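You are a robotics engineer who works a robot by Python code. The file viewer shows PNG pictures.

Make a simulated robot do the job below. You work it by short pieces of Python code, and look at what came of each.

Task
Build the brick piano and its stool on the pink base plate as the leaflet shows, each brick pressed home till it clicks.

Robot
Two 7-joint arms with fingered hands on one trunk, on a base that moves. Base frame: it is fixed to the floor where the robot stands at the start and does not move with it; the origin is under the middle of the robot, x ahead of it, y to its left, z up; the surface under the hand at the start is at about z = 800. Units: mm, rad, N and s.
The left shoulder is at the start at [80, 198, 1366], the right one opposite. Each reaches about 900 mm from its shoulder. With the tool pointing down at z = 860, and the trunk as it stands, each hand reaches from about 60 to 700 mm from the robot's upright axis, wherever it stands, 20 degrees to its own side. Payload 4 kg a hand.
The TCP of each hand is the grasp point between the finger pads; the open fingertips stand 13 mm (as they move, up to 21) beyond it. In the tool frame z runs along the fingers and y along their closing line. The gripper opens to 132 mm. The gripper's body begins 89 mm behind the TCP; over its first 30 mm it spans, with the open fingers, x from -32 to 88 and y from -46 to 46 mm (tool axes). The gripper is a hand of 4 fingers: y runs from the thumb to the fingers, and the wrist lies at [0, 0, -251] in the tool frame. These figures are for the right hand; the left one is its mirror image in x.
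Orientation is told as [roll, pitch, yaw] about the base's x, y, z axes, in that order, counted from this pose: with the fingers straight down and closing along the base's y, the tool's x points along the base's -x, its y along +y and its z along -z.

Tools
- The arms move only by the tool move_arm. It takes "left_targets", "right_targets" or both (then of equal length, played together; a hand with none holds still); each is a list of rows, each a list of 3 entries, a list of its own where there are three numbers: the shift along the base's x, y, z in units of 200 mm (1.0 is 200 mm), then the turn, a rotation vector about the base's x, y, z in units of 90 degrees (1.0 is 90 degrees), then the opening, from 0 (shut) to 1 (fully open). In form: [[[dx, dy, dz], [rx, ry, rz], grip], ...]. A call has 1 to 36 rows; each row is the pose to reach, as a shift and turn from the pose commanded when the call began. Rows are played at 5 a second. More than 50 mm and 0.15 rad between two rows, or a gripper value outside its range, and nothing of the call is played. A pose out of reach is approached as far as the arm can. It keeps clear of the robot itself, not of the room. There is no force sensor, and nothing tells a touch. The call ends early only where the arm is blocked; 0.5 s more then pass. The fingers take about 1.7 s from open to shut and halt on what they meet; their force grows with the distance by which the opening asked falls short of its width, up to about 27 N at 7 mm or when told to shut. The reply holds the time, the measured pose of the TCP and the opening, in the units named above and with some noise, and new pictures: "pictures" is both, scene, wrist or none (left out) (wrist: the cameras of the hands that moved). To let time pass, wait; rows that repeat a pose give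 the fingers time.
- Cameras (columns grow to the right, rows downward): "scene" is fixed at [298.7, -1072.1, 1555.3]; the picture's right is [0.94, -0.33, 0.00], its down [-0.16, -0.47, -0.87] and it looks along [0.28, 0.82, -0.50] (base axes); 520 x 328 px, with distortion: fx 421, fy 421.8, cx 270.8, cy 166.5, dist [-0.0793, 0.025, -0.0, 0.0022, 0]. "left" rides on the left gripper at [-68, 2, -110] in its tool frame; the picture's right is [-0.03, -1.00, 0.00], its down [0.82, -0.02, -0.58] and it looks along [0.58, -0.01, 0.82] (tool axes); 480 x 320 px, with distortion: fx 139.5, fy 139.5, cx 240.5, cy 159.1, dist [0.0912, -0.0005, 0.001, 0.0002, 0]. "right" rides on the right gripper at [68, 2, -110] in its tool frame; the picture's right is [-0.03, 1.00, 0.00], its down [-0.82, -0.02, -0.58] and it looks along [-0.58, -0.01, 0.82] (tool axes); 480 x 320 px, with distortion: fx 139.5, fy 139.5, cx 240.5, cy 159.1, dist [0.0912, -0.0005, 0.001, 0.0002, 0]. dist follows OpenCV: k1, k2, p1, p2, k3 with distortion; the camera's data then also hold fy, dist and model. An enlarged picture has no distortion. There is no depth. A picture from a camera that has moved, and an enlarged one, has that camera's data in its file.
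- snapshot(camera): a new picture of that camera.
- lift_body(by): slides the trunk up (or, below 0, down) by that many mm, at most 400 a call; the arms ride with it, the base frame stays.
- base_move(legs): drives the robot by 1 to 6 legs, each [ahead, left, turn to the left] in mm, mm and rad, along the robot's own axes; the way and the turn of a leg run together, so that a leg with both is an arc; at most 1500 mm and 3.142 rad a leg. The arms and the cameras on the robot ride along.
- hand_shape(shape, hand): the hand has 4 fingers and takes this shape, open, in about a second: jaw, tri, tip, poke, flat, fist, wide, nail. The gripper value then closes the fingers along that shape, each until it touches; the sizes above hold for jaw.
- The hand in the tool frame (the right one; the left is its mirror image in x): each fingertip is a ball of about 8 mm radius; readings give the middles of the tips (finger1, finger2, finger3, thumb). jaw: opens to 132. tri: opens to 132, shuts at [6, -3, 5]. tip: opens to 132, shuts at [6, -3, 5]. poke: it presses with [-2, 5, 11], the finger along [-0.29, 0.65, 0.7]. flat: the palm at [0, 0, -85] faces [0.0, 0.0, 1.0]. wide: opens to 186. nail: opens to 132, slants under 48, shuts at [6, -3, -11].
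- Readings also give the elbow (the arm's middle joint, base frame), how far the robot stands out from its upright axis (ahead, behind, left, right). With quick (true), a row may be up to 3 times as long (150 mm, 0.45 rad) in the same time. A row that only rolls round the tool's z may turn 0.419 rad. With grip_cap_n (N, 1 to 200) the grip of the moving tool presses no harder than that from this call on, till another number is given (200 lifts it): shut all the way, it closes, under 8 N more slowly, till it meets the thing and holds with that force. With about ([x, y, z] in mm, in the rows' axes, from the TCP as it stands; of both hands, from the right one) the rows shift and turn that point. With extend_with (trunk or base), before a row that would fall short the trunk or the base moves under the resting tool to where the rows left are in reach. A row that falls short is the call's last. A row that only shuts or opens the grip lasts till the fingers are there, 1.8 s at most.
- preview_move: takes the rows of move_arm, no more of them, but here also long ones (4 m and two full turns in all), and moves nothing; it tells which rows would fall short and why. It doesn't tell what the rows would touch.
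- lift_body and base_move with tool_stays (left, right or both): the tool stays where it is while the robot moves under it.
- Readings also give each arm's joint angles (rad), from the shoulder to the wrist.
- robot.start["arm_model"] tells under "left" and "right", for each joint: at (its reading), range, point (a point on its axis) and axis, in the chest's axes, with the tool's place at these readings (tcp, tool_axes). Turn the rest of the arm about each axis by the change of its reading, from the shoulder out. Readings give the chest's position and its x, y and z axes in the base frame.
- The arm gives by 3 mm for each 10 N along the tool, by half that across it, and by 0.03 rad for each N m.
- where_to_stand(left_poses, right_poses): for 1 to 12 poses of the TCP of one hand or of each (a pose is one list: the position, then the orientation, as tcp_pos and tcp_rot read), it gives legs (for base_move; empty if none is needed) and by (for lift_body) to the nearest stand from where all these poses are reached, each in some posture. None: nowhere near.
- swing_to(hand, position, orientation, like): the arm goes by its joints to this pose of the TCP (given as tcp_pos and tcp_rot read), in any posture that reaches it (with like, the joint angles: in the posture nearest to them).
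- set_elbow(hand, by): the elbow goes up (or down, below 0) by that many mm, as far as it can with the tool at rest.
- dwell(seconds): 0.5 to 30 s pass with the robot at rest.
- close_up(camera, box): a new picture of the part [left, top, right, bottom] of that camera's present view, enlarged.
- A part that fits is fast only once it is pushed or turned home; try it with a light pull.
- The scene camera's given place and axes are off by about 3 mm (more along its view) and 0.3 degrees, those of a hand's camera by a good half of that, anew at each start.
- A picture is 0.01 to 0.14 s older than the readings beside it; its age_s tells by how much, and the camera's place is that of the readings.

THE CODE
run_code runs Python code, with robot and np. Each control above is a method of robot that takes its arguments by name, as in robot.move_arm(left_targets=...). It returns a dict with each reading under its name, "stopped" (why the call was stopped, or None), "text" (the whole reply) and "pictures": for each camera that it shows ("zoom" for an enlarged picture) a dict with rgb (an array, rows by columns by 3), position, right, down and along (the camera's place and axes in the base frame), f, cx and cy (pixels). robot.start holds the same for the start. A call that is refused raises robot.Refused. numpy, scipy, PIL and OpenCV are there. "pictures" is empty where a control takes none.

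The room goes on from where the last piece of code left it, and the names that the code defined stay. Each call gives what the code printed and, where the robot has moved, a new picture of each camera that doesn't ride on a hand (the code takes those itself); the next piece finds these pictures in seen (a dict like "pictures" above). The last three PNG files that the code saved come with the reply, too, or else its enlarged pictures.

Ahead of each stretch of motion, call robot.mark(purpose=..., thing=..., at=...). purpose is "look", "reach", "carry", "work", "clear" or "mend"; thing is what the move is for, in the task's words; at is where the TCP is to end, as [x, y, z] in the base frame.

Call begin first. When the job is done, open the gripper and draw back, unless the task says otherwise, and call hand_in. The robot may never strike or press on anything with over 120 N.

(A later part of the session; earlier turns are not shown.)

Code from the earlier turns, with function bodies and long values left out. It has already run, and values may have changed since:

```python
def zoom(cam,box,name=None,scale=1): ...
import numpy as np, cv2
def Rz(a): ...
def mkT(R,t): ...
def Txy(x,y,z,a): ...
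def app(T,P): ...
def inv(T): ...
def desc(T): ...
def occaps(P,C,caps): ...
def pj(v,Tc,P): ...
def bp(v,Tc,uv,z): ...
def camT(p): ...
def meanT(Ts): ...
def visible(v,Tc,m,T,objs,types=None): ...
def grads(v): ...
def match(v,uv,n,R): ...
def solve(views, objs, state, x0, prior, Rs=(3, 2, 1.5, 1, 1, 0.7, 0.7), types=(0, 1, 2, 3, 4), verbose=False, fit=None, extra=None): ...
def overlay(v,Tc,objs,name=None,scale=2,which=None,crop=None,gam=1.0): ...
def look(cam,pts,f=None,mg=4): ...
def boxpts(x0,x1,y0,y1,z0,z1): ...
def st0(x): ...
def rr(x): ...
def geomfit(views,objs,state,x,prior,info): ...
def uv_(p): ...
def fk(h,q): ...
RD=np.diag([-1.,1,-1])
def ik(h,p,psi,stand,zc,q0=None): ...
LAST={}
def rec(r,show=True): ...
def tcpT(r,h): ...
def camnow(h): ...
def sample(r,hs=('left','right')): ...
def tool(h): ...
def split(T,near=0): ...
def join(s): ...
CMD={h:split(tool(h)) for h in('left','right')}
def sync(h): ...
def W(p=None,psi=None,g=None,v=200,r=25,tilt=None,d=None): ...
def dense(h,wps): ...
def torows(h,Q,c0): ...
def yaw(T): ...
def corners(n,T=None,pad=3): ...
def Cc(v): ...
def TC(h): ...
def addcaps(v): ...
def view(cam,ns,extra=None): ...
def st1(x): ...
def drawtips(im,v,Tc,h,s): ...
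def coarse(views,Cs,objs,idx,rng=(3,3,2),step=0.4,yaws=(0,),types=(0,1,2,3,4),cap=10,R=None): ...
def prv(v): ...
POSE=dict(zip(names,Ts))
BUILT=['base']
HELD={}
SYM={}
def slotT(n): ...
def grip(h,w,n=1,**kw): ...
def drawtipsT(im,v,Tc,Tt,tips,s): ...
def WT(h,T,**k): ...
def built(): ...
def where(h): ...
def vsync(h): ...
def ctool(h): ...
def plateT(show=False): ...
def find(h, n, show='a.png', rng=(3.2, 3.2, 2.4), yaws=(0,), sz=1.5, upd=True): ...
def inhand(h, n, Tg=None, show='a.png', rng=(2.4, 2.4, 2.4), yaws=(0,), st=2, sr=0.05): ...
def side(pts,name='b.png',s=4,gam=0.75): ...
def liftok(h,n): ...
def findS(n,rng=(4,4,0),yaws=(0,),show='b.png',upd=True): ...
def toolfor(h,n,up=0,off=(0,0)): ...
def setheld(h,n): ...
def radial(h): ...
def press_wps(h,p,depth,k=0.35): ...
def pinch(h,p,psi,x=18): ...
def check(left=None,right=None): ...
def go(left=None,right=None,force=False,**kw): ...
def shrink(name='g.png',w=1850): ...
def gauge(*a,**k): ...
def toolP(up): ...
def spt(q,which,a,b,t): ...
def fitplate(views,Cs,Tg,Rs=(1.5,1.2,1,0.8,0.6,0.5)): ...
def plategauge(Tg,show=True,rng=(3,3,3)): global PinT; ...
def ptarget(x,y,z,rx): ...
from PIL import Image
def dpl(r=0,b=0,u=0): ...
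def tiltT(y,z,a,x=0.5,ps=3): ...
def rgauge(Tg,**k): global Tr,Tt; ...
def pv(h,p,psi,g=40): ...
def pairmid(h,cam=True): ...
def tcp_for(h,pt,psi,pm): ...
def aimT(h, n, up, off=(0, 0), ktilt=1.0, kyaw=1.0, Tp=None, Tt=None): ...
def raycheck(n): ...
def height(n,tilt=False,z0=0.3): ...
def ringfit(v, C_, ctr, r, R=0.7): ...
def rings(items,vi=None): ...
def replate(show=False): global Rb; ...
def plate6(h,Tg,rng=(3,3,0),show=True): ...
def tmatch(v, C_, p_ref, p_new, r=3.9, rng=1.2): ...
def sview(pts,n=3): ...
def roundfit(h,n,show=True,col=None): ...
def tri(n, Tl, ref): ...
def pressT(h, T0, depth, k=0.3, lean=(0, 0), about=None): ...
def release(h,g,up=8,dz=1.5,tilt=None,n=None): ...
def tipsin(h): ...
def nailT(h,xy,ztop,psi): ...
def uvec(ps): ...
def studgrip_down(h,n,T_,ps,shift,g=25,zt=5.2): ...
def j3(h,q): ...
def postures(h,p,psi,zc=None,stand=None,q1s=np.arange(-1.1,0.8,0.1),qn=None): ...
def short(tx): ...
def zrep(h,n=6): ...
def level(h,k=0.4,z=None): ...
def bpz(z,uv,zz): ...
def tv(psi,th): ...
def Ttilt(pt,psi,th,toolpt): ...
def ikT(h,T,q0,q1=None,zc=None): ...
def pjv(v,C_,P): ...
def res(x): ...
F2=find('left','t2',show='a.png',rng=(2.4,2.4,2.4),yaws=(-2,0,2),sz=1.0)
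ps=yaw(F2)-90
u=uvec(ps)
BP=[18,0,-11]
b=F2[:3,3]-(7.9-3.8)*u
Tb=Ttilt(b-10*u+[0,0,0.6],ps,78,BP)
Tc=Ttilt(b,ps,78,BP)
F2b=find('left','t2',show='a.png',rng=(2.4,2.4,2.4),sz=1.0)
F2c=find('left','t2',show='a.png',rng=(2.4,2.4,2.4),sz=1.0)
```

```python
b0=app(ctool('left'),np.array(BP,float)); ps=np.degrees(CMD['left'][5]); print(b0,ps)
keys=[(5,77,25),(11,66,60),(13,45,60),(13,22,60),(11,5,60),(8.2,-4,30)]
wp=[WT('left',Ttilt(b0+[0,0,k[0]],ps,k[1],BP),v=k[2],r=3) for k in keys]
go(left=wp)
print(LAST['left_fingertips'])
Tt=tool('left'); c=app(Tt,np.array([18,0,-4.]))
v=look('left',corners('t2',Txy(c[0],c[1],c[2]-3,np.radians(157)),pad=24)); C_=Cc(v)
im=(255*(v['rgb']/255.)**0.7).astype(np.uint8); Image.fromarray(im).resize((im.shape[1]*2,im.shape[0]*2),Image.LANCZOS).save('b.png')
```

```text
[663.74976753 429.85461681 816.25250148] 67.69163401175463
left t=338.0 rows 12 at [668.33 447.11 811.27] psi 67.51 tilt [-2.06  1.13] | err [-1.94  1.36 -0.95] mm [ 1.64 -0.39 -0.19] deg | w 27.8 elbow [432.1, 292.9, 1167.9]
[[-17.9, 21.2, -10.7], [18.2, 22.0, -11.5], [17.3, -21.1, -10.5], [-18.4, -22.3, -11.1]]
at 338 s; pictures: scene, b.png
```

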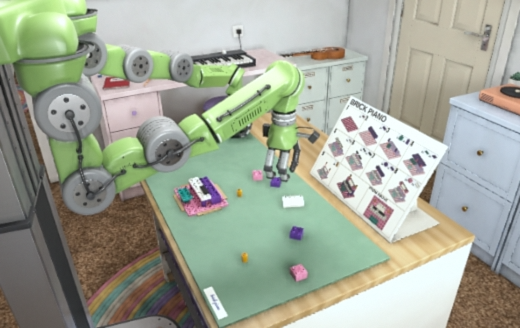

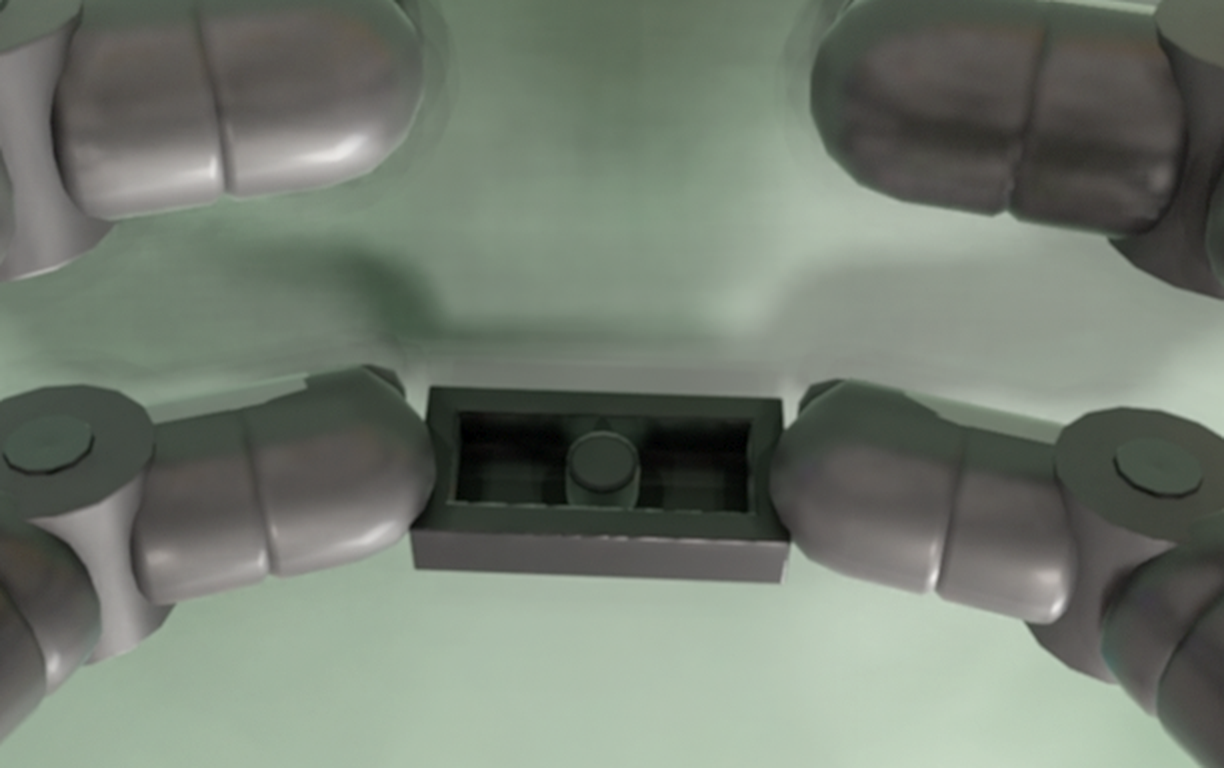

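```python
Tpick=Ttilt(b0,ps,78,BP); F=F2c.copy(); F[2,3]=807.8
HELD['left']=('t2',inv(Tpick)@F)
T=inhand('left','t2',rng=(1.6,1.6,1.6),show='a.png',sr=0.06)
K=np.array([[sx*15.9,sy*7.9,z] for sx in(1,-1) for sy in(1,-1) for z in(0,6.4)])
print(np.round(app(T,K),1)); print('lean',np.degrees(np.arcsin(T[2,2])))
print('balls',np.round(app(tool('left'),np.array(LAST['left_fingertips'],float)),1)); print(LAST['left_joint angles'],LAST['chest position']); print(LAST['text'][-600:])
```

```text
view 0 obj 0 n 88 / 89 med 0.36 px (0.06 mm)
held t2 in tool p=[-26.98 -0.01 4.83] rpy=[78.01 0.67 89.43] sd [0.22 0.65 0.84] [1.05 2.2  1.54] score 0.99
[[642.9 427.4 824.9]
 [645.4 433.2 825.9]
 [644.1 429.8 809.3]
 [646.5 435.6 810.4]
 [672.2 415.  825.1]
 [674.6 420.8 826.2]
 [673.3 417.4 809.5]
 [675.8 423.2 810.6]]
lean 9.649799184259285
balls [[655.8 472.1 821.3]
 [641.3 439.1 823.6]
 [681.4 423.4 822.4]
 [696.2 456.  821.5]]
[0.595, 1.157, -0.072, 0.246, 2.676, 1.63, -1.489] [94.4, -85.4, 1286.4]
ght_tcp_rot: [-0.002, -0.003, 2.445]
right_width: 24.6
right_shape: nail
right_fingertips: [[17.3, 21.2, -10.4], [-18.1, 21.4, -10.1], [-18.4, -20.6, -11.2], [18.7, -21.5, -10.8]]
right_joint angles: [-0.166, 0.007, 1.618, 0.36, 2.065, 2.621, -1.782]
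right_elbow: [337.9, -255.5, 1160.4]
left joints allow a turn about the tool's z of: [1.396, -4.363]
trunk travel left (down, up): [-694.0, 146.0]
robot x, y, heading: [90.8, -85.3, 0.01]
stands out: [659.0, 275.0, 627.0, 275.0]
chest position: [94.4, -85.4, 1286.4]
chest axes: [[1.0, 0.007, -0.0032], [-0.007, 1.0, -0.0014], [0.0031, 0.0014, 1.0]]
at 338 s; pictures: a.png
```

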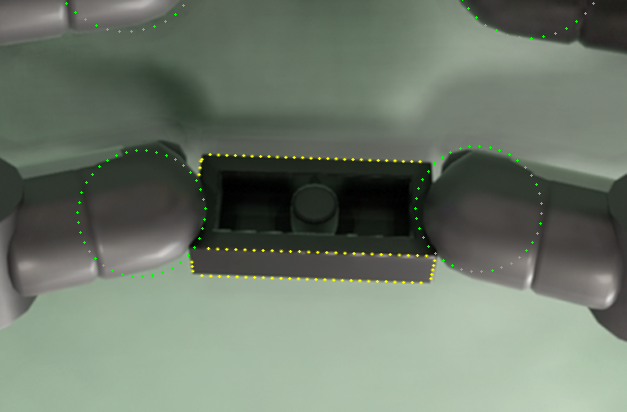

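```python
bc=app(tool('left'),np.array(BP,float)); dz=807.6-app(T,K)[:,2].min(); print(bc,dz)
sync('left')
b1=bc+[-10,-50,dz]
go(left=[WT('left',Ttilt(bc+[-3,-15,2],ps,-3.5,BP),v=50,r=8),WT('left',Ttilt(b1+[0,0,3.5],ps,-4.5,BP),v=50,r=2),WT('left',Ttilt(b1,ps,-4.5,BP),v=12)])
T=inhand('left','t2',rng=(1.6,1.6,1.6),show=None,sr=0.06); print(np.round(app(T,K)[:,2],1),'lean',np.degrees(np.arcsin(T[2,2])))
Image.new('RGB',(8,8)).save('n.png')
```

```text
[661.66951922 430.89022452 822.99545796] -1.6836705583639286
left t=339.8 rows 7 at [659.71 396.12 808.21] psi 67.89 tilt [-4.25  1.28] | err [ 1.55 -0.57 -0.72] mm [-0.08 -0.42  0.2 ] deg | w 27.4 elbow [398.0, 249.4, 1099.7]
 view 0 obj 0 n 86 / 87 med 0.19 px (0.03 mm)
held t2 in tool p=[-26.67 0.12 4.92] rpy=[76.99 -0.19 89.99] sd [0.24 0.61 0.82] [1.08 2.37 1.57] score 0.85
[822.9 823.9 807.3 808.3 823.  824.  807.4 808.4] lean 8.593442610945921
at 340 s; pictures: scene, n.png
```

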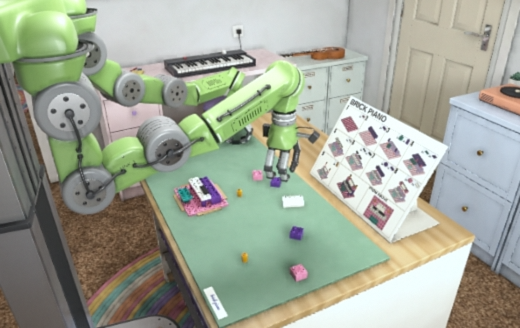

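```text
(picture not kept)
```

```python
Tstand=T.copy()
r=grip('left',38)
Tt=tool('left'); c=app(Tt,np.array([18,0,-4.]))
v=look('left',corners('t2',Txy(c[0],c[1],c[2]-3,np.radians(157)),pad=24)); C_=Cc(v)
im=(255*(v['rgb']/255.)**0.7).astype(np.uint8); Image.fromarray(im).resize((im.shape[1]*3//2,im.shape[0]*3//2),Image.LANCZOS).save('b.png')
```

```text
left t=340.7 width 36.6 tips [[-17.9, 26.9, -11.0], [18.4, 26.7, -10.5], [18.1, -27.2, -10.9], [-18.1, -26.9, -10.7]] off [ 1.69 -0.4  -0.41]
at 341 s; pictures: scene, b.png
```

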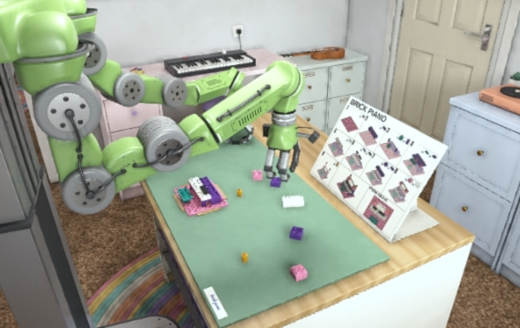

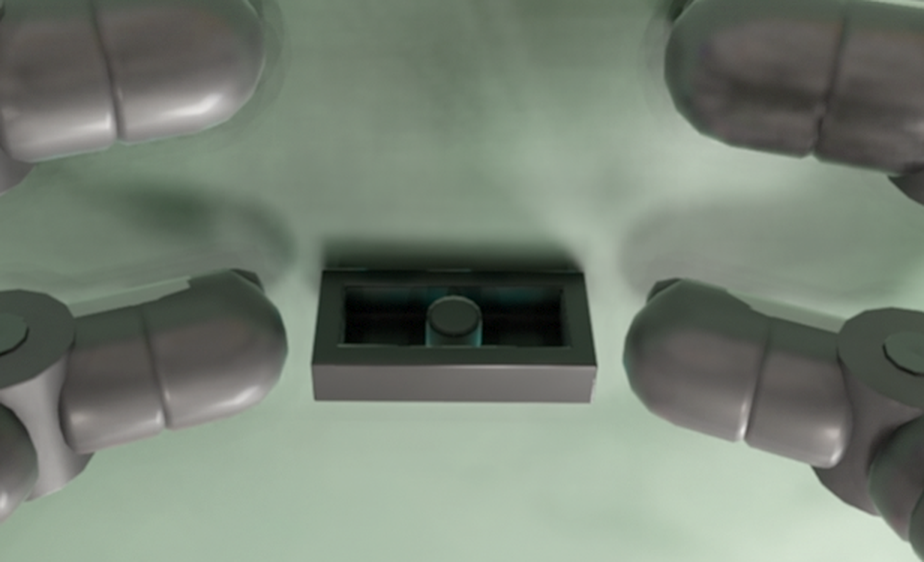

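```python
u=uvec(ps); bb=app(ctool('left'),np.array(BP,float))
go(left=[WT('left',Ttilt(bb-17.5*u,ps,-1,BP),v=35)])
r=grip('left',13,grip_cap_n=6)
go(left=[WT('left',Ttilt(bb-5.5*u,ps,0,BP),v=14,r=1),WT('left',Ttilt(bb-5*u+[0,0,16],ps,0,BP),v=40)])
Tt=tool('left'); c=bb+8*u
v=look('left',corners('t2',Txy(c[0],c[1],808,np.radians(157)),pad=28)); C_=Cc(v)
im=(255*(v['rgb']/255.)**0.7).astype(np.uint8); Image.fromarray(im).resize((im.shape[1]*3//2,im.shape[0]*3//2),Image.LANCZOS).save('b.png')
```

```text
left t=341.8 rows 3 at [652.42 381.36 808.6 ] psi 67.94 tilt [-0.77  0.07] | err [ 0.64  0.18 -1.4 ] mm [ 0.16 -0.31  0.24] deg | w 36.6 elbow [380.2, 232.0, 1073.1]
left t=343.5 width 11.7 tips [[-18.2, 14.4, -10.2], [18.0, 14.3, -10.6], [19.0, -14.2, -10.6], [-17.5, -13.9, -9.1]] off [ 0.07 -0.31 -1.51]
left t=345.2 rows 7 at [657.26 392.88 827.88] psi 67.90 tilt [ 0.02 -0.24] | err [ 0.65 -0.03  1.56] mm [ 0.02 -0.24  0.2 ] deg | w 11.8 elbow [386.1, 239.9, 1079.5]
at 345 s; pictures: scene, b.png
```

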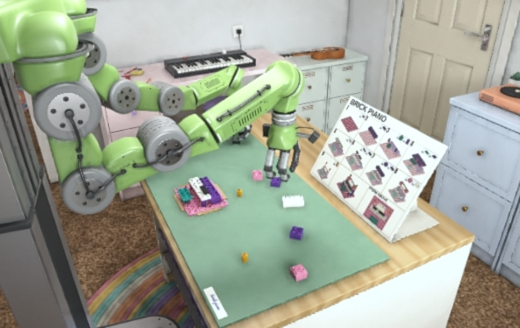

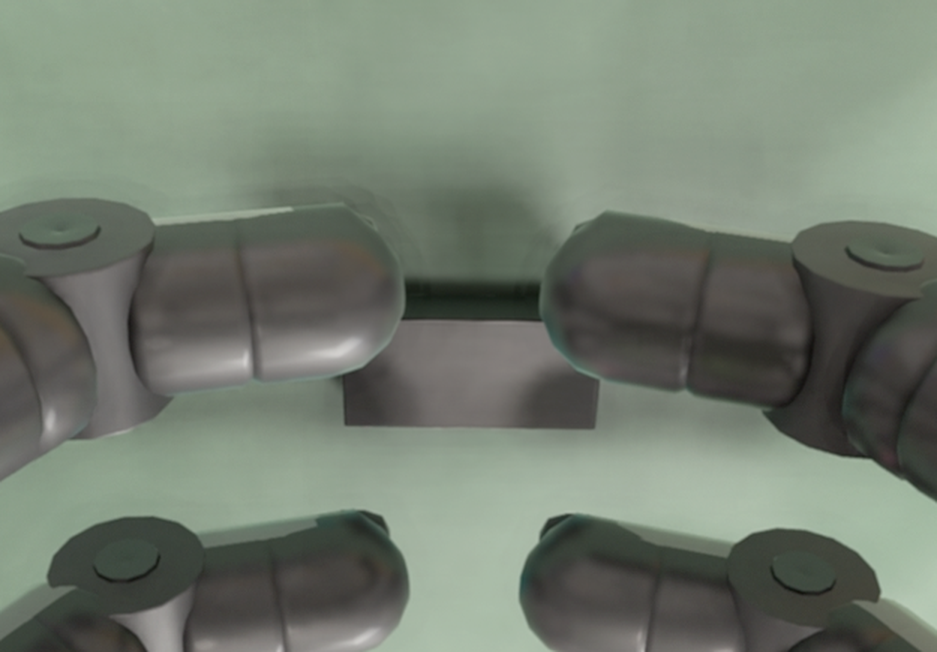

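```python
HELD['left']=None
POSE['t2']=Txy(c[0],c[1],807.99,np.radians(ps-90))
F2=find('left','t2',show=None,rng=(4,4,1.6),yaws=(-3,0,3),sz=1.0); POSE['t2']=F2.copy()
ps=yaw(F2)+180
robot.mark(purpose='reach',thing='black 1x2 tile',at=[float(x) for x in F2[:3,3]+[0,0,1]])
go(left=[W(F2[:3,3]+[0,0,13],psi=ps,tilt=[0,0],g=18,v=30)],grip_cap_n=200)
F2=find('left','t2',show='a.png',rng=(3.2,3.2,1.6),sz=1.0)
```

```text
view 0 obj 0 n 52 / 57 med 0.30 px (0.06 mm)
found t2 p=[655.41 387.94 806.11] rpy=[0.00 0.00 -21.83] vs map [ 0.71 -0.35 -1.88] cmd-rep [-0.65  0.03 -1.56] sd [0.32 0.5  0.82 0.02] score 0.84
left t=348.1 rows 12 at [656.31 388.33 818.3 ] psi 158.46 tilt [0.3  0.25] | err [ 0.9   0.38 -0.82] mm [0.3  0.25 0.29] deg | w 16.9 elbow [389.9, 237.8, 1066.8]
 view 0 obj 0 n 98 / 103 med 0.30 px (0.05 mm)
found t2 p=[655.54 388.61 806.76] rpy=[0.00 0.00 -22.03] vs map [0.13 0.67 0.65] cmd-rep [-0.9  -0.38  0.82] sd [0.34 0.13 0.58 0.01] score 0.86
at 348 s; pictures: scene, a.png
```

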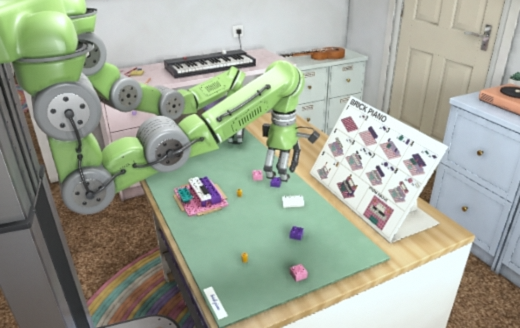

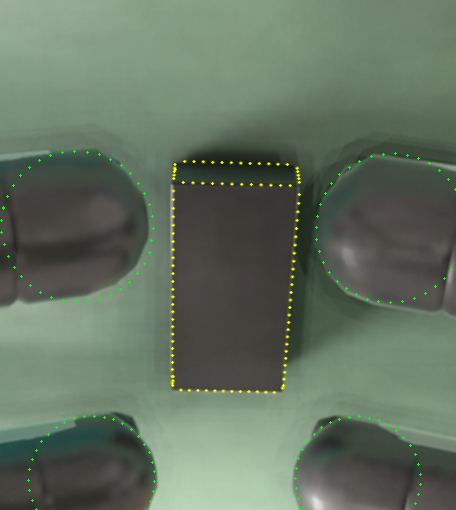

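```python
ps=yaw(F2)+180; q=F2[:3,3]+0.55*uvec(ps)-0.3*radial('left'); q[2]=808.2
go(left=[W(q+[0,0,6],psi=ps,tilt=[0,0],v=25,r=1),W(q,v=16)])
T=inhand('left','t2',F2,rng=(2.4,2.4,2.4),show='a.png',sr=0.01); tipsin('left')
```

```text
left t=349.0 rows 3 at [656.1  388.12 808.06] psi 157.91 tilt [-0.05 -0.12] | err [ 1.33 -0.56 -0.14] mm [-0.05 -0.12 -0.06] deg | w 16.9 elbow [384.3, 232.0, 1063.1]
 view 0 obj 0 n 102 / 102 med 0.36 px (0.06 mm)
held t2 in tool p=[-0.25 -0.54 -1.29] rpy=[-0.07 0.23 -179.91] sd [0.4  0.09 0.61] [0.56 0.49 0.37] score 0.80
tips in part [[-18.8, -17.0, 12.5], [17.7, -17.5, 11.7], [17.4, 16.7, 11.3], [-18.7, 16.7, 11.0]]
at 349 s; pictures: scene, a.png
```

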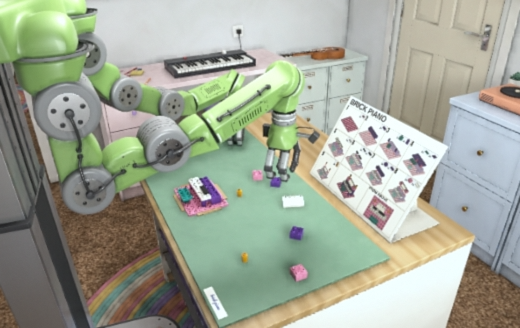

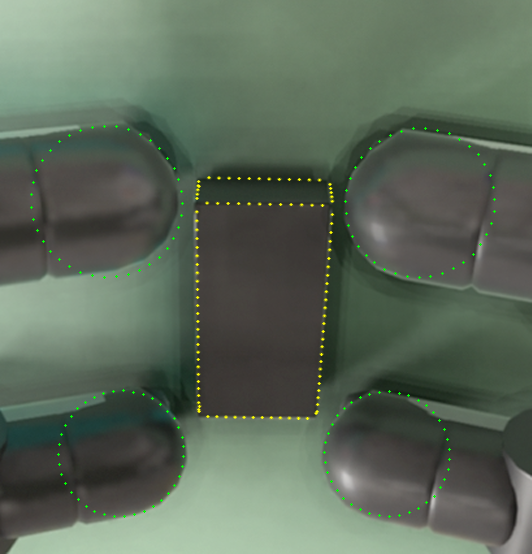

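```python
r=grip('left',0,grip_cap_n=5)
SYM['t2']=0
robot.mark(purpose='carry',thing='black 1x2 tile',at=[float(x) for x in toolfor('left','t2',0)[:3,3]])
go(left=[W(d=[0,0,9],v=30)])
T=inhand('left','t2',rng=(1.6,1.6,2.4),show='a.png',sr=0.03); tipsin('left'); print(LAST['left_fingertips'])
```

```text
left t=349.9 width 10.0 tips [[-18.4, 13.1, -10.6], [18.2, 12.6, -10.3], [18.2, -13.0, -9.6], [-18.2, -13.0, -11.6]] off [ 1.18 -0.83  0.28]
left t=350.8 rows 2 at [657.56 389.31 816.87] psi 157.84 tilt [ 0.09 -0.27] | err [ 2.79  0.63 -0.33] mm [ 0.09 -0.27 -0.12] deg | w 10.3 elbow [384.1, 231.8, 1063.9]
 view 0 obj 0 n 61 / 61 med 0.14 px (0.02 mm)
held t2 in tool p=[-0.16 -0.51 -2.03] rpy=[0.06 -0.42 179.27] sd [0.57 0.18 0.82] [1.57 1.07 0.79] score 0.92
tips in part [[-18.3, -13.8, 12.8], [18.3, -12.9, 12.2], [17.5, 12.1, 13.0], [-18.4, 12.3, 13.8]]
[[-18.4, 13.1, -10.6], [18.2, 12.6, -10.3], [17.7, -12.4, -11.1], [-18.2, -13.0, -11.6]]
at 351 s; pictures: scene, a.png
```

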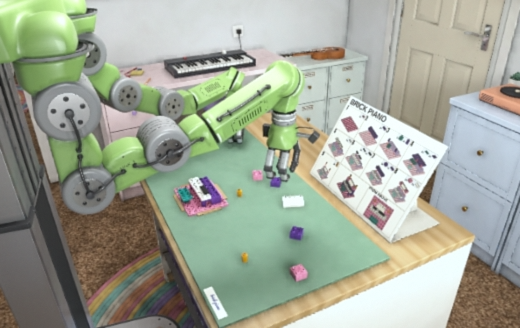

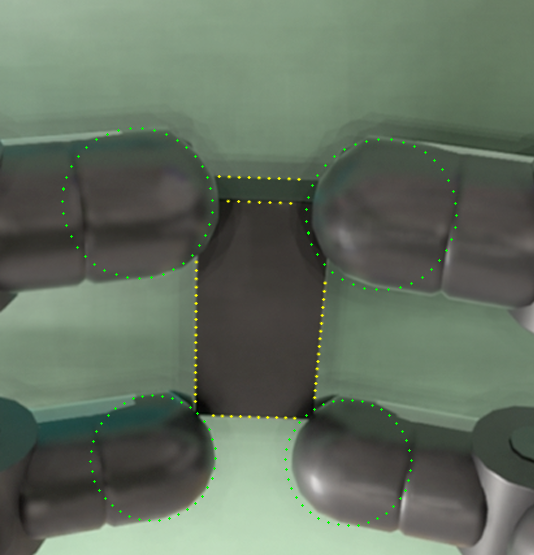

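```python
level('left',0.3,-2.0)
Tt=toolfor('left','t2',8.5); p=Tt[:3,3]; print(desc(Tt))
wp=[W([630,362,819],psi=152,v=80,r=20),W([480,205,821],psi=104,v=170,r=25),W(p+[-6,62,12],psi=98,v=110,r=25),W(p+[0,6,6],v=70,r=5),WT('left',Tt,v=40)]
go(left=wp)
E=gauge('left','t2',sr=0.02)
```

```text
p=[450.17 82.85 856.89] rpy=[179.98 0.13 -81.07]
left t=355.5 rows 18 at [449.87  83.24 857.82] psi 98.79 tilt [0.32 0.03] | err [-0.3   0.38  0.93] mm [ 0.2  -0.01 -0.14] deg | w 9.3 elbow [151.7, 112.3, 1017.7]
GAUGE t2 off slot (right,back,up): p=[-0.63 0.15 9.47] rpy=[-0.01 -0.14 0.40] sd [0.29 0.16 0.4 ] [1.1  0.7  0.74] score 0.85
    [('left', 59, 61, 0.07), ('scene', 29, 46, 0.22)] scene shift [ 0.02  0.04 -0.  ]
    vision - cmd [-0.03  0.2   1.09] [ 0.16 -0.08 -0.08]
    in tool p=[0.25 -0.66 -2.13] rpy=[-0.10 -0.41 179.76]
at 356 s; pictures: scene, g.png
```

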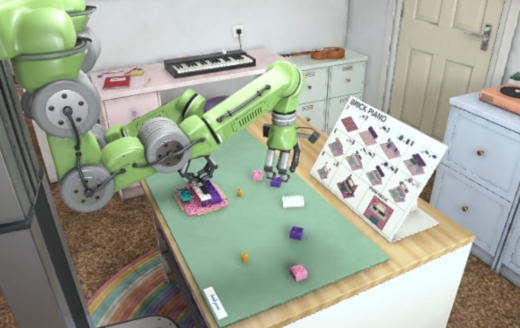

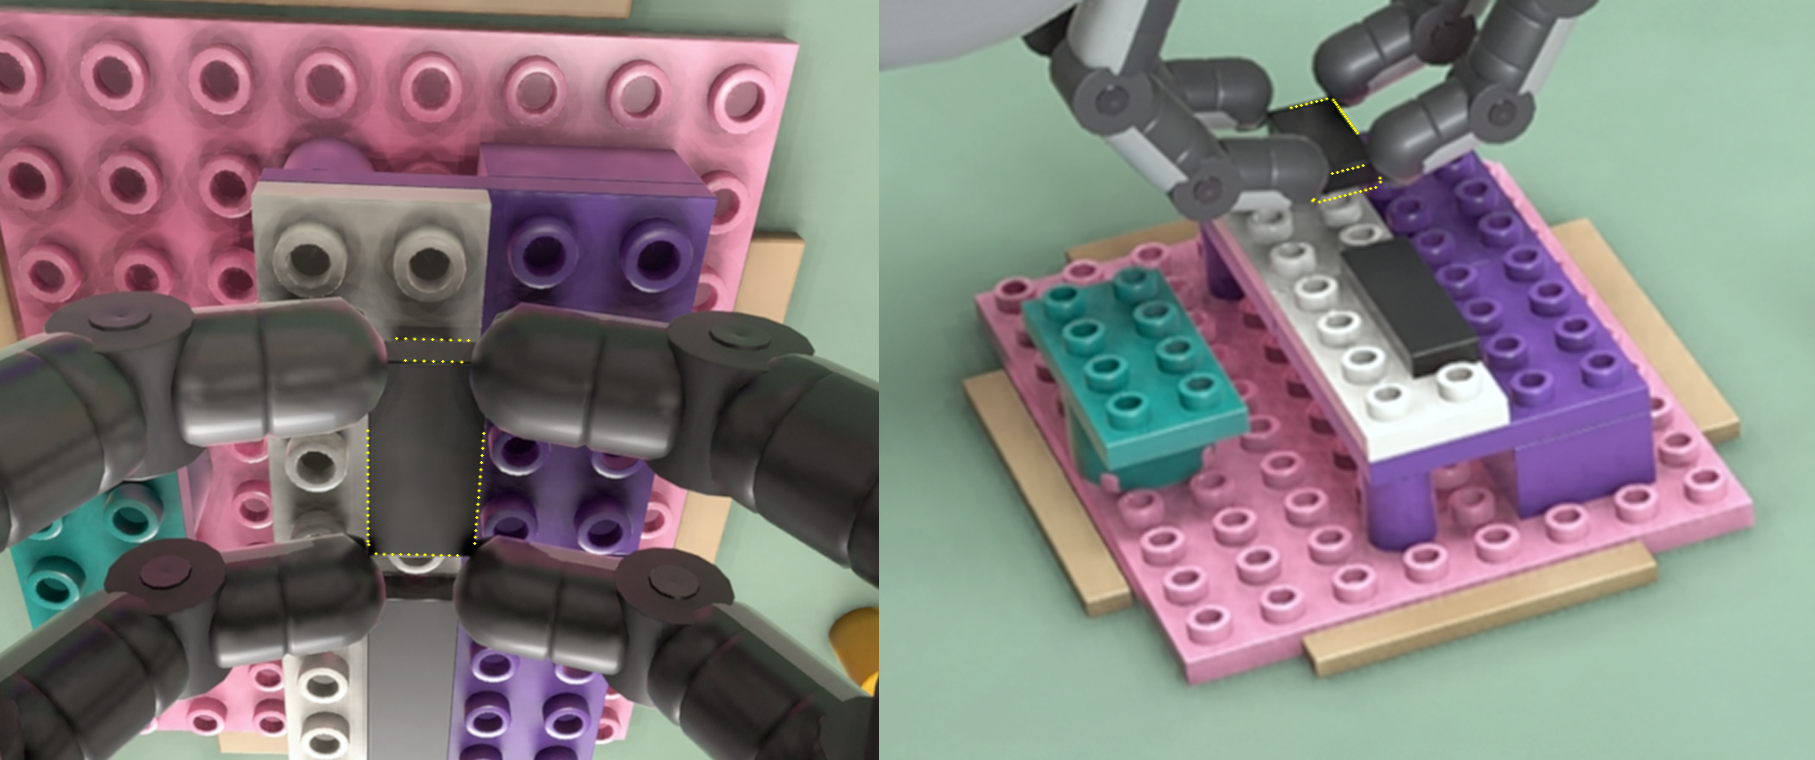

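```python
Tt=aimT('left','t2',5.2,off=(0,-0.25),ktilt=0.5)
go(left=[WT('left',Tt,v=15)])
E=gauge('left','t2',sr=0.02,show=False); Image.new('RGB',(8,8)).save('n.png')
```

```text
left t=356.2 rows 2 at [450.35  81.76 853.05] psi 98.82 tilt [ 0.22 -0.05] | err [ 0.52 -0.63 -0.66] mm [-0.13 -0.    0.38] deg | w 9.3 elbow [152.0, 109.5, 1013.7]
GAUGE t2 off slot (right,back,up): p=[0.15 0.16 5.08] rpy=[-0.02 -0.24 0.49] sd [0.3  0.16 0.41] [1.08 0.72 0.71] score 0.89
    [('left', 62, 62, 0.06), ('scene', 35, 45, 0.25)] scene shift [ 0.01  0.   -0.  ]
    vision - cmd [ 0.44 -0.01 -0.  ] [-0.06 -0.    0.37]
    in tool p=[0.17 -0.64 -2.25] rpy=[-0.11 -0.52 179.87]
at 356 s; pictures: scene, n.png
```

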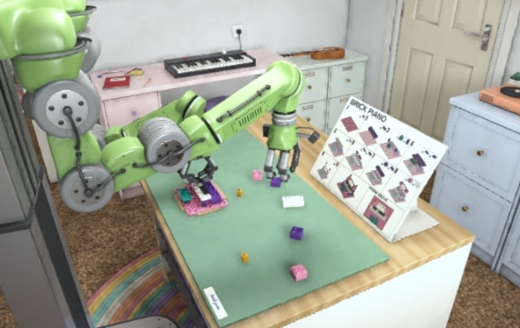

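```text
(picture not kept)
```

```python
Tt=aimT('left','t2',2.2,off=(0.05,-0.1),ktilt=0.3,kyaw=0.7)
go(left=[WT('left',Tt,v=12)])
E=gauge('left','t2',sr=0.02,store=False)
```

```text
left t=356.9 rows 2 at [450.63  83.37 850.66] psi 98.34 tilt [0.28 0.03] | err [ 0.63  0.93 -0.17] mm [-0.08  0.07 -0.14] deg | w 9.8 elbow [156.0, 110.9, 1012.5]
GAUGE t2 off slot (right,back,up): p=[0.40 0.02 2.31] rpy=[-0.11 -0.18 0.05] sd [0.31 0.15 0.44] [1.09 0.74 0.77] score 0.91
    [('left', 57, 59, 0.04), ('scene', 38, 46, 0.28)] scene shift [ 0.01 -0.48 -0.  ]
    vision - cmd [ 0.13 -0.24  0.12] [-0.08  0.01 -0.14]
    in tool p=[0.08 -0.66 -2.25] rpy=[-0.18 -0.46 179.92]
at 357 s; pictures: scene, g.png
```

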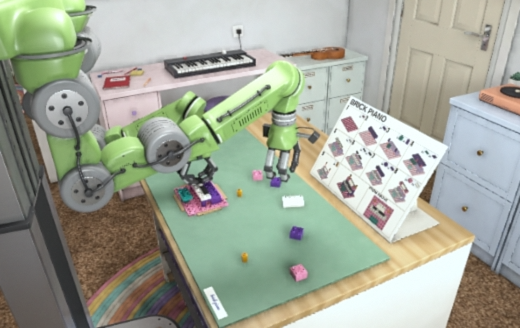

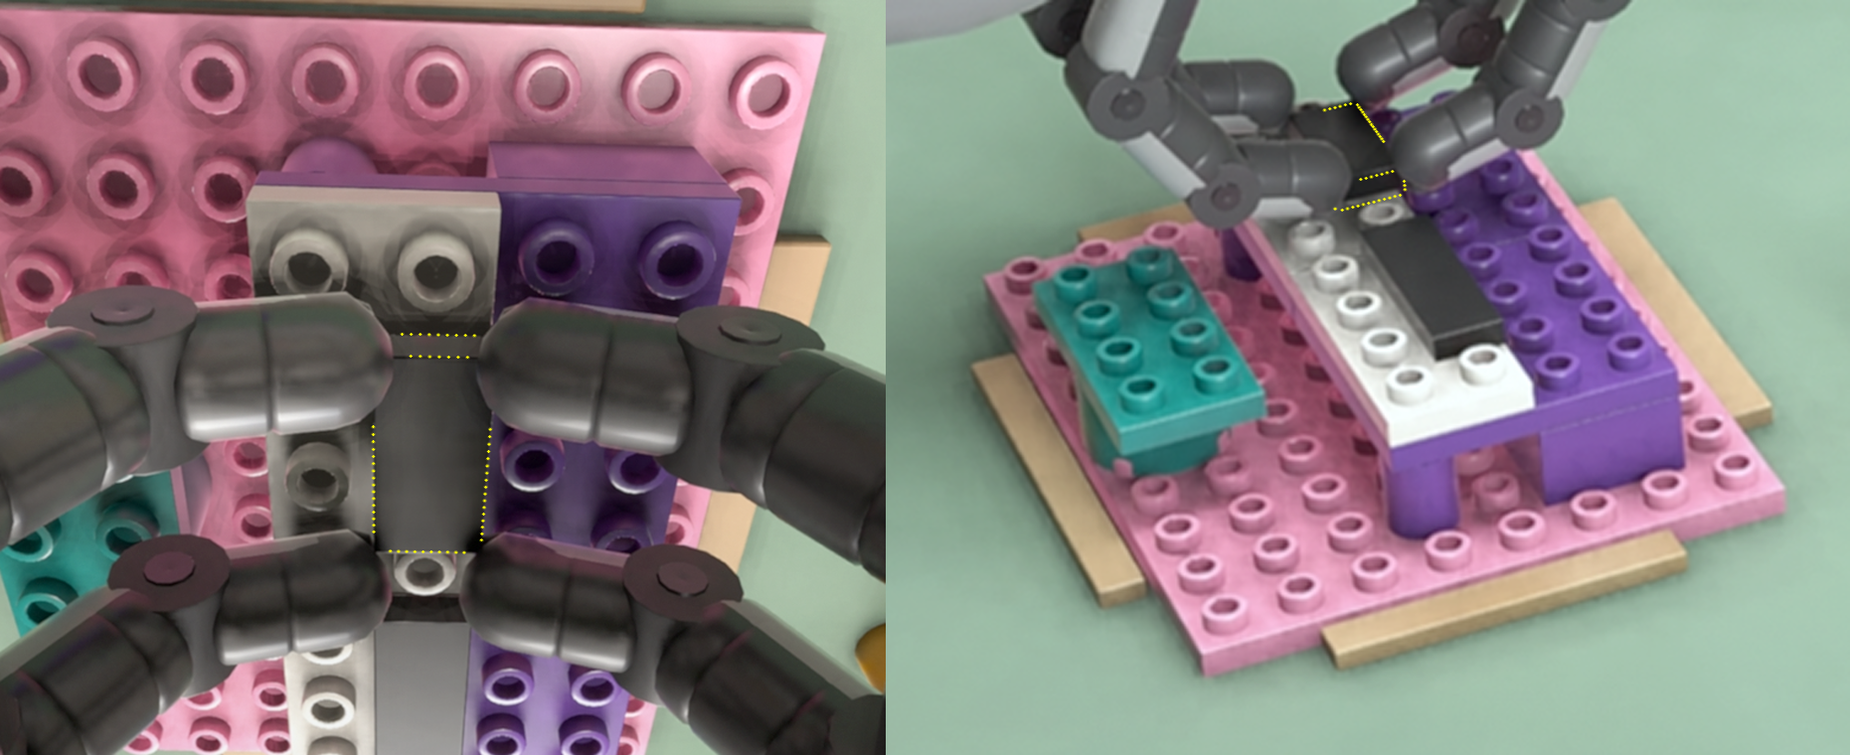

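```python
robot.mark(purpose='work',thing='black 1x2 tile',at=[float(x) for x in toolfor('left','t2',0)[:3,3]])
T0=ctool('left')
go(left=[WT('left',pressT('left',T0,6.0,k=0.3),v=15)])
E=gauge('left','t2',Tg=slotT('t2')@Txy(0,0,0.6,0),rng=(0.8,0.8,1.6),store=False,sr=0.03); tipsin('left'); height('t2')
```

```text
left t=357.7 rows 3 at [449.82  82.72 848.01] psi 98.30 tilt [ 0.21 -0.25] | err [1.61 0.06 3.18] mm [-0.16 -0.21 -0.18] deg | w 10.6 elbow [152.8, 114.1, 1013.6]
GAUGE t2 off slot (right,back,up): p=[0.25 -0.05 0.57] rpy=[-0.30 -0.14 0.39] sd [0.26 0.19 0.36] [1.58 0.77 0.79] score 0.88
    [('left', 58, 59, 0.04), ('scene', 33, 39, 0.16)] scene shift [ 0.02 -0.46 -0.  ]
    vision - cmd [ 1.71 -0.52  3.16] [-0.14 -0.18 -0.1 ]
    in tool p=[0.27 -0.81 -1.04] rpy=[-0.55 -0.32 -179.79]
tips in part [[-18.5, -12.6, 12.5], [17.7, -12.7, 12.0], [18.9, 11.6, 11.8], [-17.5, 13.1, 12.6]]
HEIGHT t2 left+scene 0.93±0.20 | left 0.95±0.21 | scene 0.32±0.53
at 358 s; pictures: scene, g.png
```

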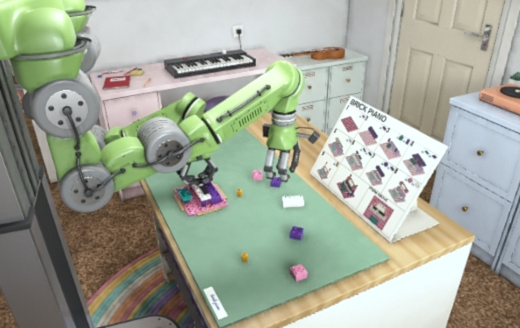

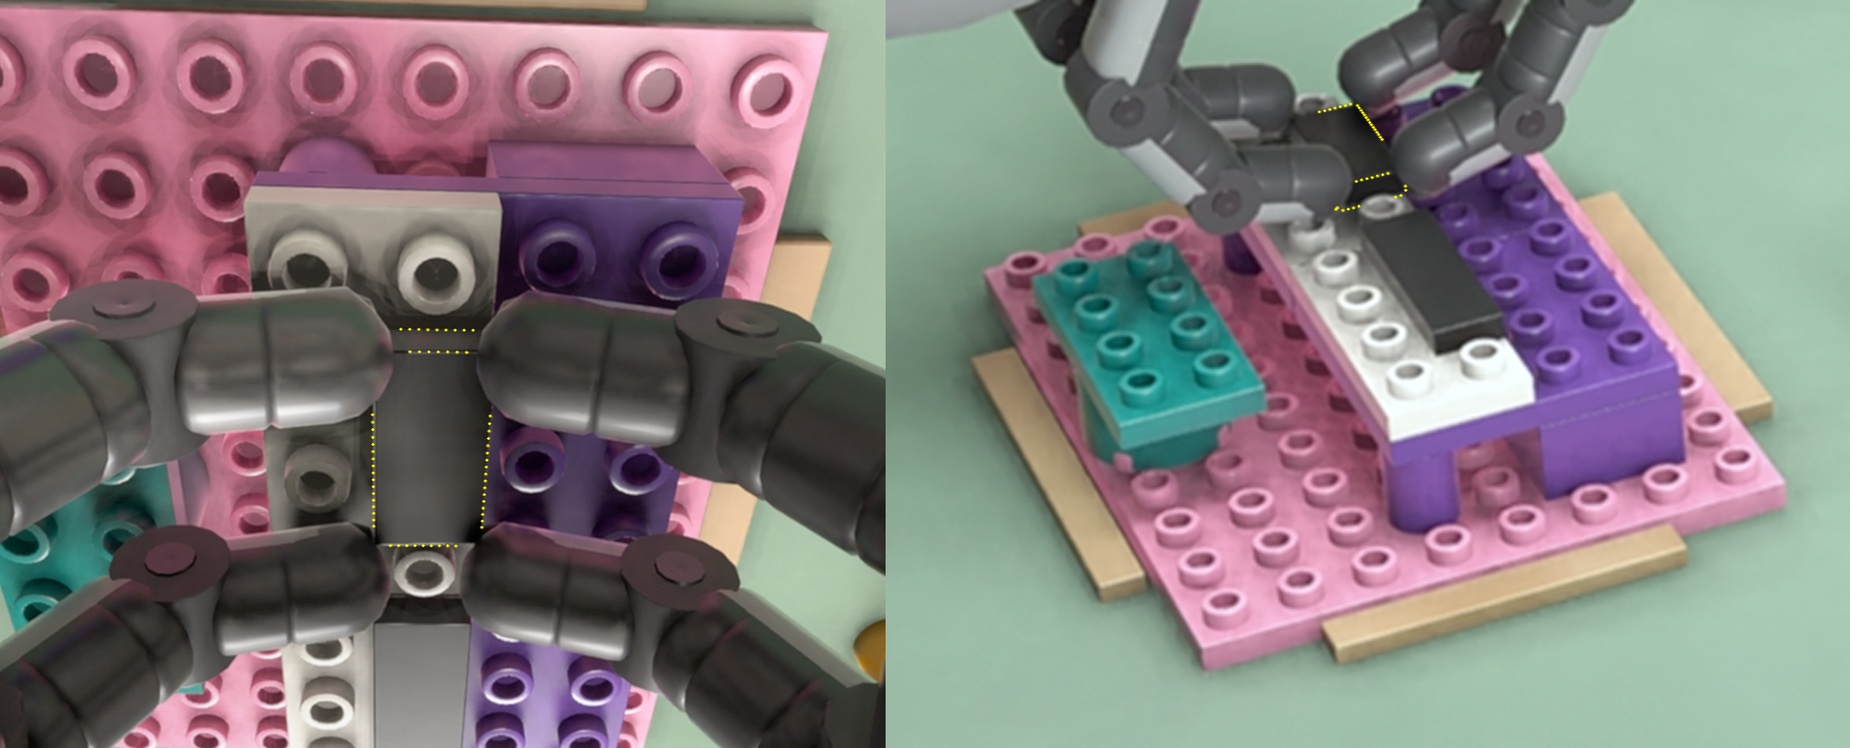

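```python
release('left',17,up=0,dz=0.2)
HELD['left']=None
replate()
top=app(POSE['base'],np.array([-12.5,8,44.8-1.7])); pw=yaw(POSE['base'])+180
go(left=[W(d=[0,0,8.5],v=30,r=2),W(top+[0,0,5],tilt=[0,0],psi=pw,v=40)])
r=grip('left',3)
go(left=[WT('left',pressT('left',mkT(Rz(np.radians(pw))@RD,top),15,k=0.28,lean=(-1.0,0)),v=24)])
E=gauge('left','t2',Tg=slotT('t2')@Txy(0,0,0.2,0),rng=(0.8,0.8,1.2),store=False,sr=0.03); height('t2'); print(LAST['left_fingertips'])
```

```text
vision - cmd [ 1.71 -0.52  3.16] [-0.14 -0.18 -0.1 ]
left t=358.0 rows 1 at [449.98  82.64 848.2 ] psi 98.35 tilt [ 0.11 -0.14] | err [0.05 0.5  0.01] mm [-0.11  0.09 -0.13] deg | w 10.1 elbow [152.8, 114.1, 1013.6]
[[-17.7, 15.1, -11.5], [18.1, 15.1, -10.7], [17.9, -16.0, -10.2], [-18.6, -17.6, -11.1]]
plate moved [0.1  0.37] deg -0.06 score 0.84 vs home p=[0.36 0.94 0.00] rpy=[0.00 0.00 -0.03]
left t=360.5 rows 4 at [454.7   64.2  855.63] psi 97.78 tilt [-0.06  0.18] | err [ 1.1   0.37 -0.45] mm [-0.06  0.18 -0.36] deg | w 17.2 elbow [157.9, 114.6, 1018.3]
left t=361.6 width 2.5 tips [[-18.4, 6.7, -11.6], [17.4, 6.9, -12.0], [19.0, -8.1, -11.8], [-18.0, -9.4, -12.6]] off [ 0.81  0.57 -0.91]
left t=363.0 rows 5 at [450.95  63.24 848.56] psi 97.88 tilt [-1.   -0.79] | err [ 1.48 -1.33 12.47] mm [-0.01 -0.64 -0.26] deg | w 4.4 elbow [154.6, 111.7, 1009.4]
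GAUGE t2 off slot (right,back,up): p=[0.02 0.13 -0.29] rpy=[-0.06 -0.00 0.39] sd [0.37 0.29 0.83] [1.52 1.01 0.96] score 0.88
    [('left', 57, 59, 0.1), ('scene', 2, 3, 0.57)] scene shift [-0.02  0.06 -0.01]
    vision - cmd [ 2.16 -1.02 11.49] [-0.04 -0.76 -0.31]
    in tool p=[19.53 -2.00 -1.12] rpy=[-0.80 1.15 -179.31]
HEIGHT t2 left+scene -0.43±0.28 | left -0.43±0.28 | scene -0.02±2.74
[[-17.7, 7.9, -14.0], [18.3, 6.6, -12.6], [18.0, -7.2, -13.2], [-18.2, -6.3, -14.3]]
at 363 s; pictures: scene, g.png
```

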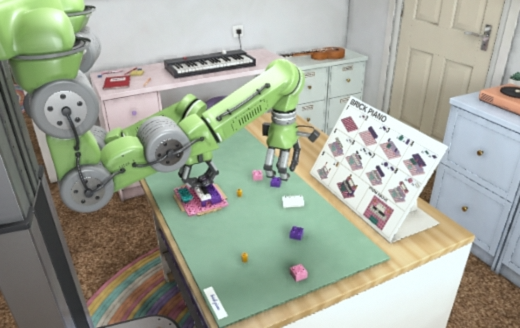

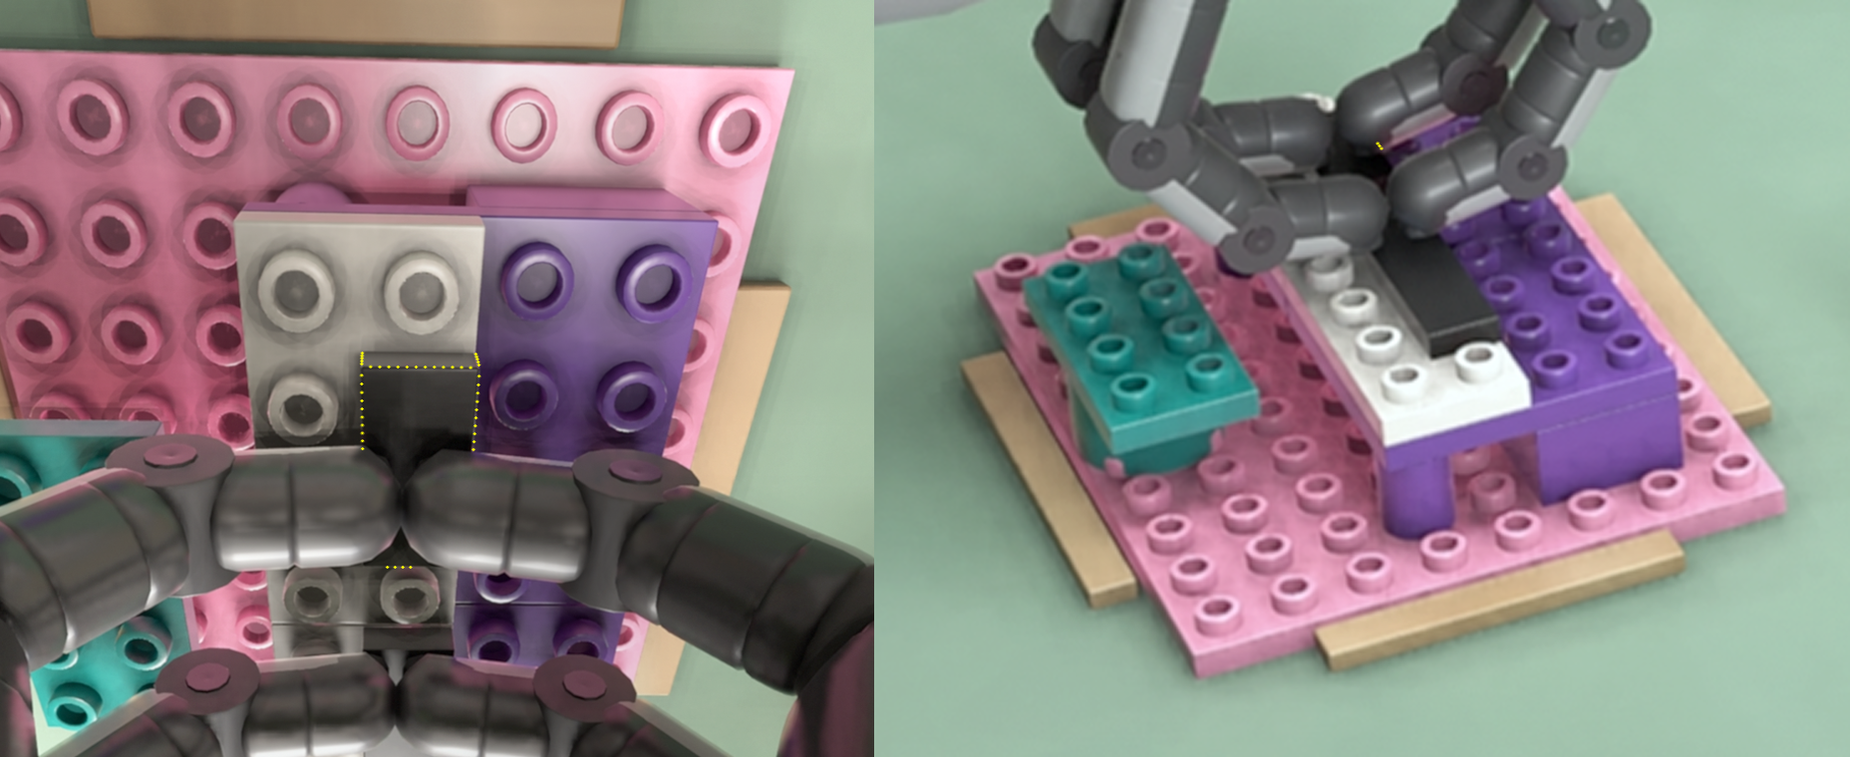

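```python
robot.mark(purpose='clear',thing='black 1x2 tile',at=[float(x) for x in tool('left')[:3,3]+[0,0,16]])
s=vsync('left')
go(left=[W(s[:3]+[0,0,5],v=40,r=1),W(s[:3]+[0,0,17],g=26,tilt=[0,0],v=40)])
replate()
E=gauge('left','t2',Tg=slotT('t2'),rng=(0.8,0.8,1.2),store=False,sr=0.03,show=False); height('t2',tilt=True)
BUILT.append('t2')
E=gauge('left','t3',Tg=slotT('t3'),rng=(0.8,0.8,1.2),store=False,sr=0.03,show=False); height('t3',tilt=True)
z=zoom('left',[200,105,280,200]); im=(255*(z['rgb']/255.)**0.7).astype(np.uint8); Image.fromarray(im).resize((im.shape[1]*2,im.shape[0]*2),Image.LANCZOS).save('b.png')
```

```text
vision - cmd [ 2.16 -1.02 11.49] [-0.04 -0.76 -0.31]
left t=364.3 rows 4 at [451.08  63.36 865.  ] psi 97.76 tilt [-0.24 -0.08] | err [-0.56 -0.19  0.42] mm [-0.24 -0.08 -0.38] deg | w 21.6 elbow [158.1, 112.7, 1015.4]
plate moved [ 0.06 -0.01] deg -0.01 score 0.84 vs home p=[0.38 0.99 0.00] rpy=[0.00 0.00 -0.04]
GAUGE t2 off slot (right,back,up): p=[-0.09 0.01 -0.37] rpy=[-0.12 0.21 0.04] sd [0.21 0.15 0.33] [1.4  0.86 0.36] score 0.89
    [('left', 90, 91, 0.04), ('scene', 59, 63, 0.15)] scene shift [ 0.04  0.07 -0.01]
    vision - cmd [-0.39 -0.16 -0.43] [-0.32 -0.18 -0.35]
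    in tool p=[19.80 -2.31 -18.02] rpy=[-0.25 0.55 -179.62]
HEIGHT t2 left+scene -0.42±0.26 tilt [-0.29 -0.11] | left -0.06±0.32 tilt [-0.37 -0.69] | scene -0.31±0.41 tilt [0.02 0.41]
GAUGE t3 off slot (right,back,up): p=[0.13 -0.03 0.01] rpy=[0.05 -0.05 0.23] sd [0.27 0.14 0.27] [1.23 0.49 0.26] score 0.92
    [('left', 130, 130, 0.05), ('scene', 145, 161, 0.16)] scene shift [ 0.03  0.01 -0.  ]
    vision - cmd [-0.39 -0.12 -0.38] [-0.31 -0.15 -0.38]
    in tool p=[-36.46 -2.62 -18.01] rpy=[-0.06 0.28 -179.40]
HEIGHT t3 left+scene 0.11±0.19 tilt [0.42 0.  ] | left 0.16±0.22 tilt [ 0.42 -0.06] | scene 0.35±0.35 tilt [ 0.87 -1.08]
at 364 s; pictures: scene, b.png
```

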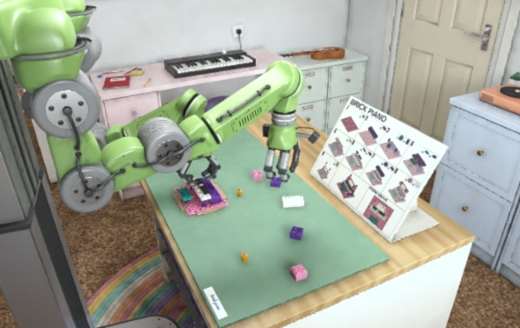

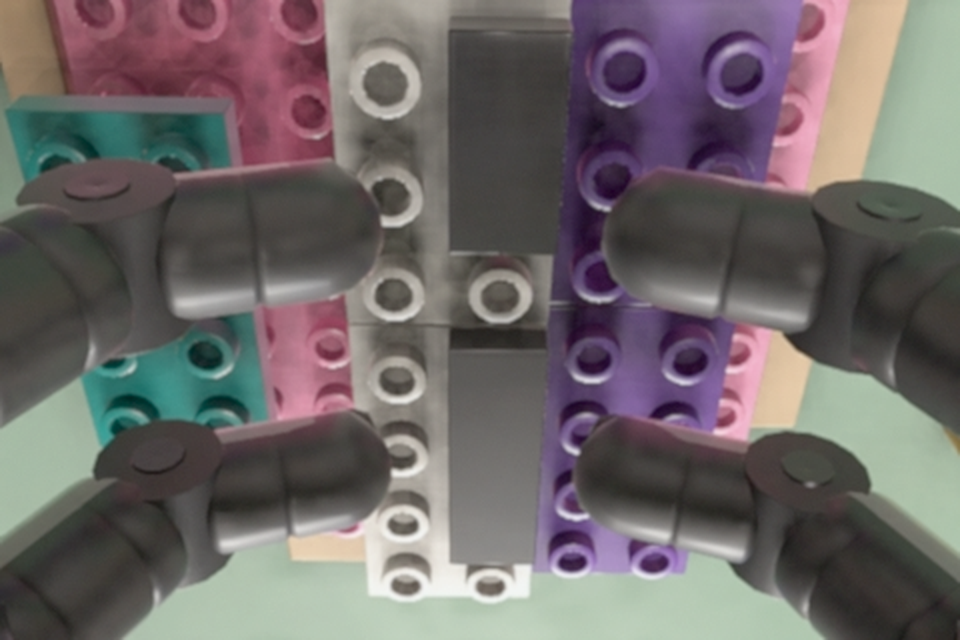

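```python
T_=POSE['B']; ps=yaw(T_)+180; p=T_[:3,3]-8*uvec(ps)+[0,0,12.8]; print(ps,p)
robot.mark(purpose='reach',thing='purple 2x4 brick',at=[float(x) for x in p+[0,0,5]])
go(left=[W(d=[2,15,25],v=100,r=20),W(p+[-6,-18,52],psi=ps,g=26,v=260,r=20),W(p+[0,0,21],v=50)])
TB=find('left','B',rng=(4,4,2.4))
```

```text
73.5139852613616 [579.51866035 492.79619644 820.78522276]
left t=365.5 rows 14 at [475.84 148.24 886.04] psi 93.59 tilt [-0.27 -0.08] | err [-103.68 -344.55   44.25] mm [-0.27 -0.08 20.08] deg | w 24.4 elbow [179.4, 113.7, 1039.3]
Traceback (most recent call last):
  File "code264", line 4, in <module>
    TB=find('left','B',rng=(4,4,2.4))
  File "code37", line 4, in find
    v=view(h,[n],corners(n,pad=14)); C_=Cc(v); T0=POSE[n].copy()
  File "code18", line 18, in view
    v=addcaps(look(cam,np.vstack(P))); v['ns']=list(ns); return v
              ~~~~^^^^^^^^^^^^^^^^^^
  File "code11", line 12, in look
    uv=proj(raw,P[::8,::8]).reshape(-1,2); a=np.maximum(uv.min(0)-2,0); b=np.minimum(uv.max(0)+3,[W,H])
                                                        ~~~~~~^^^
ValueError: zero-size array to reduction operation minimum which has no identity
at 365 s; pictures: scene
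```

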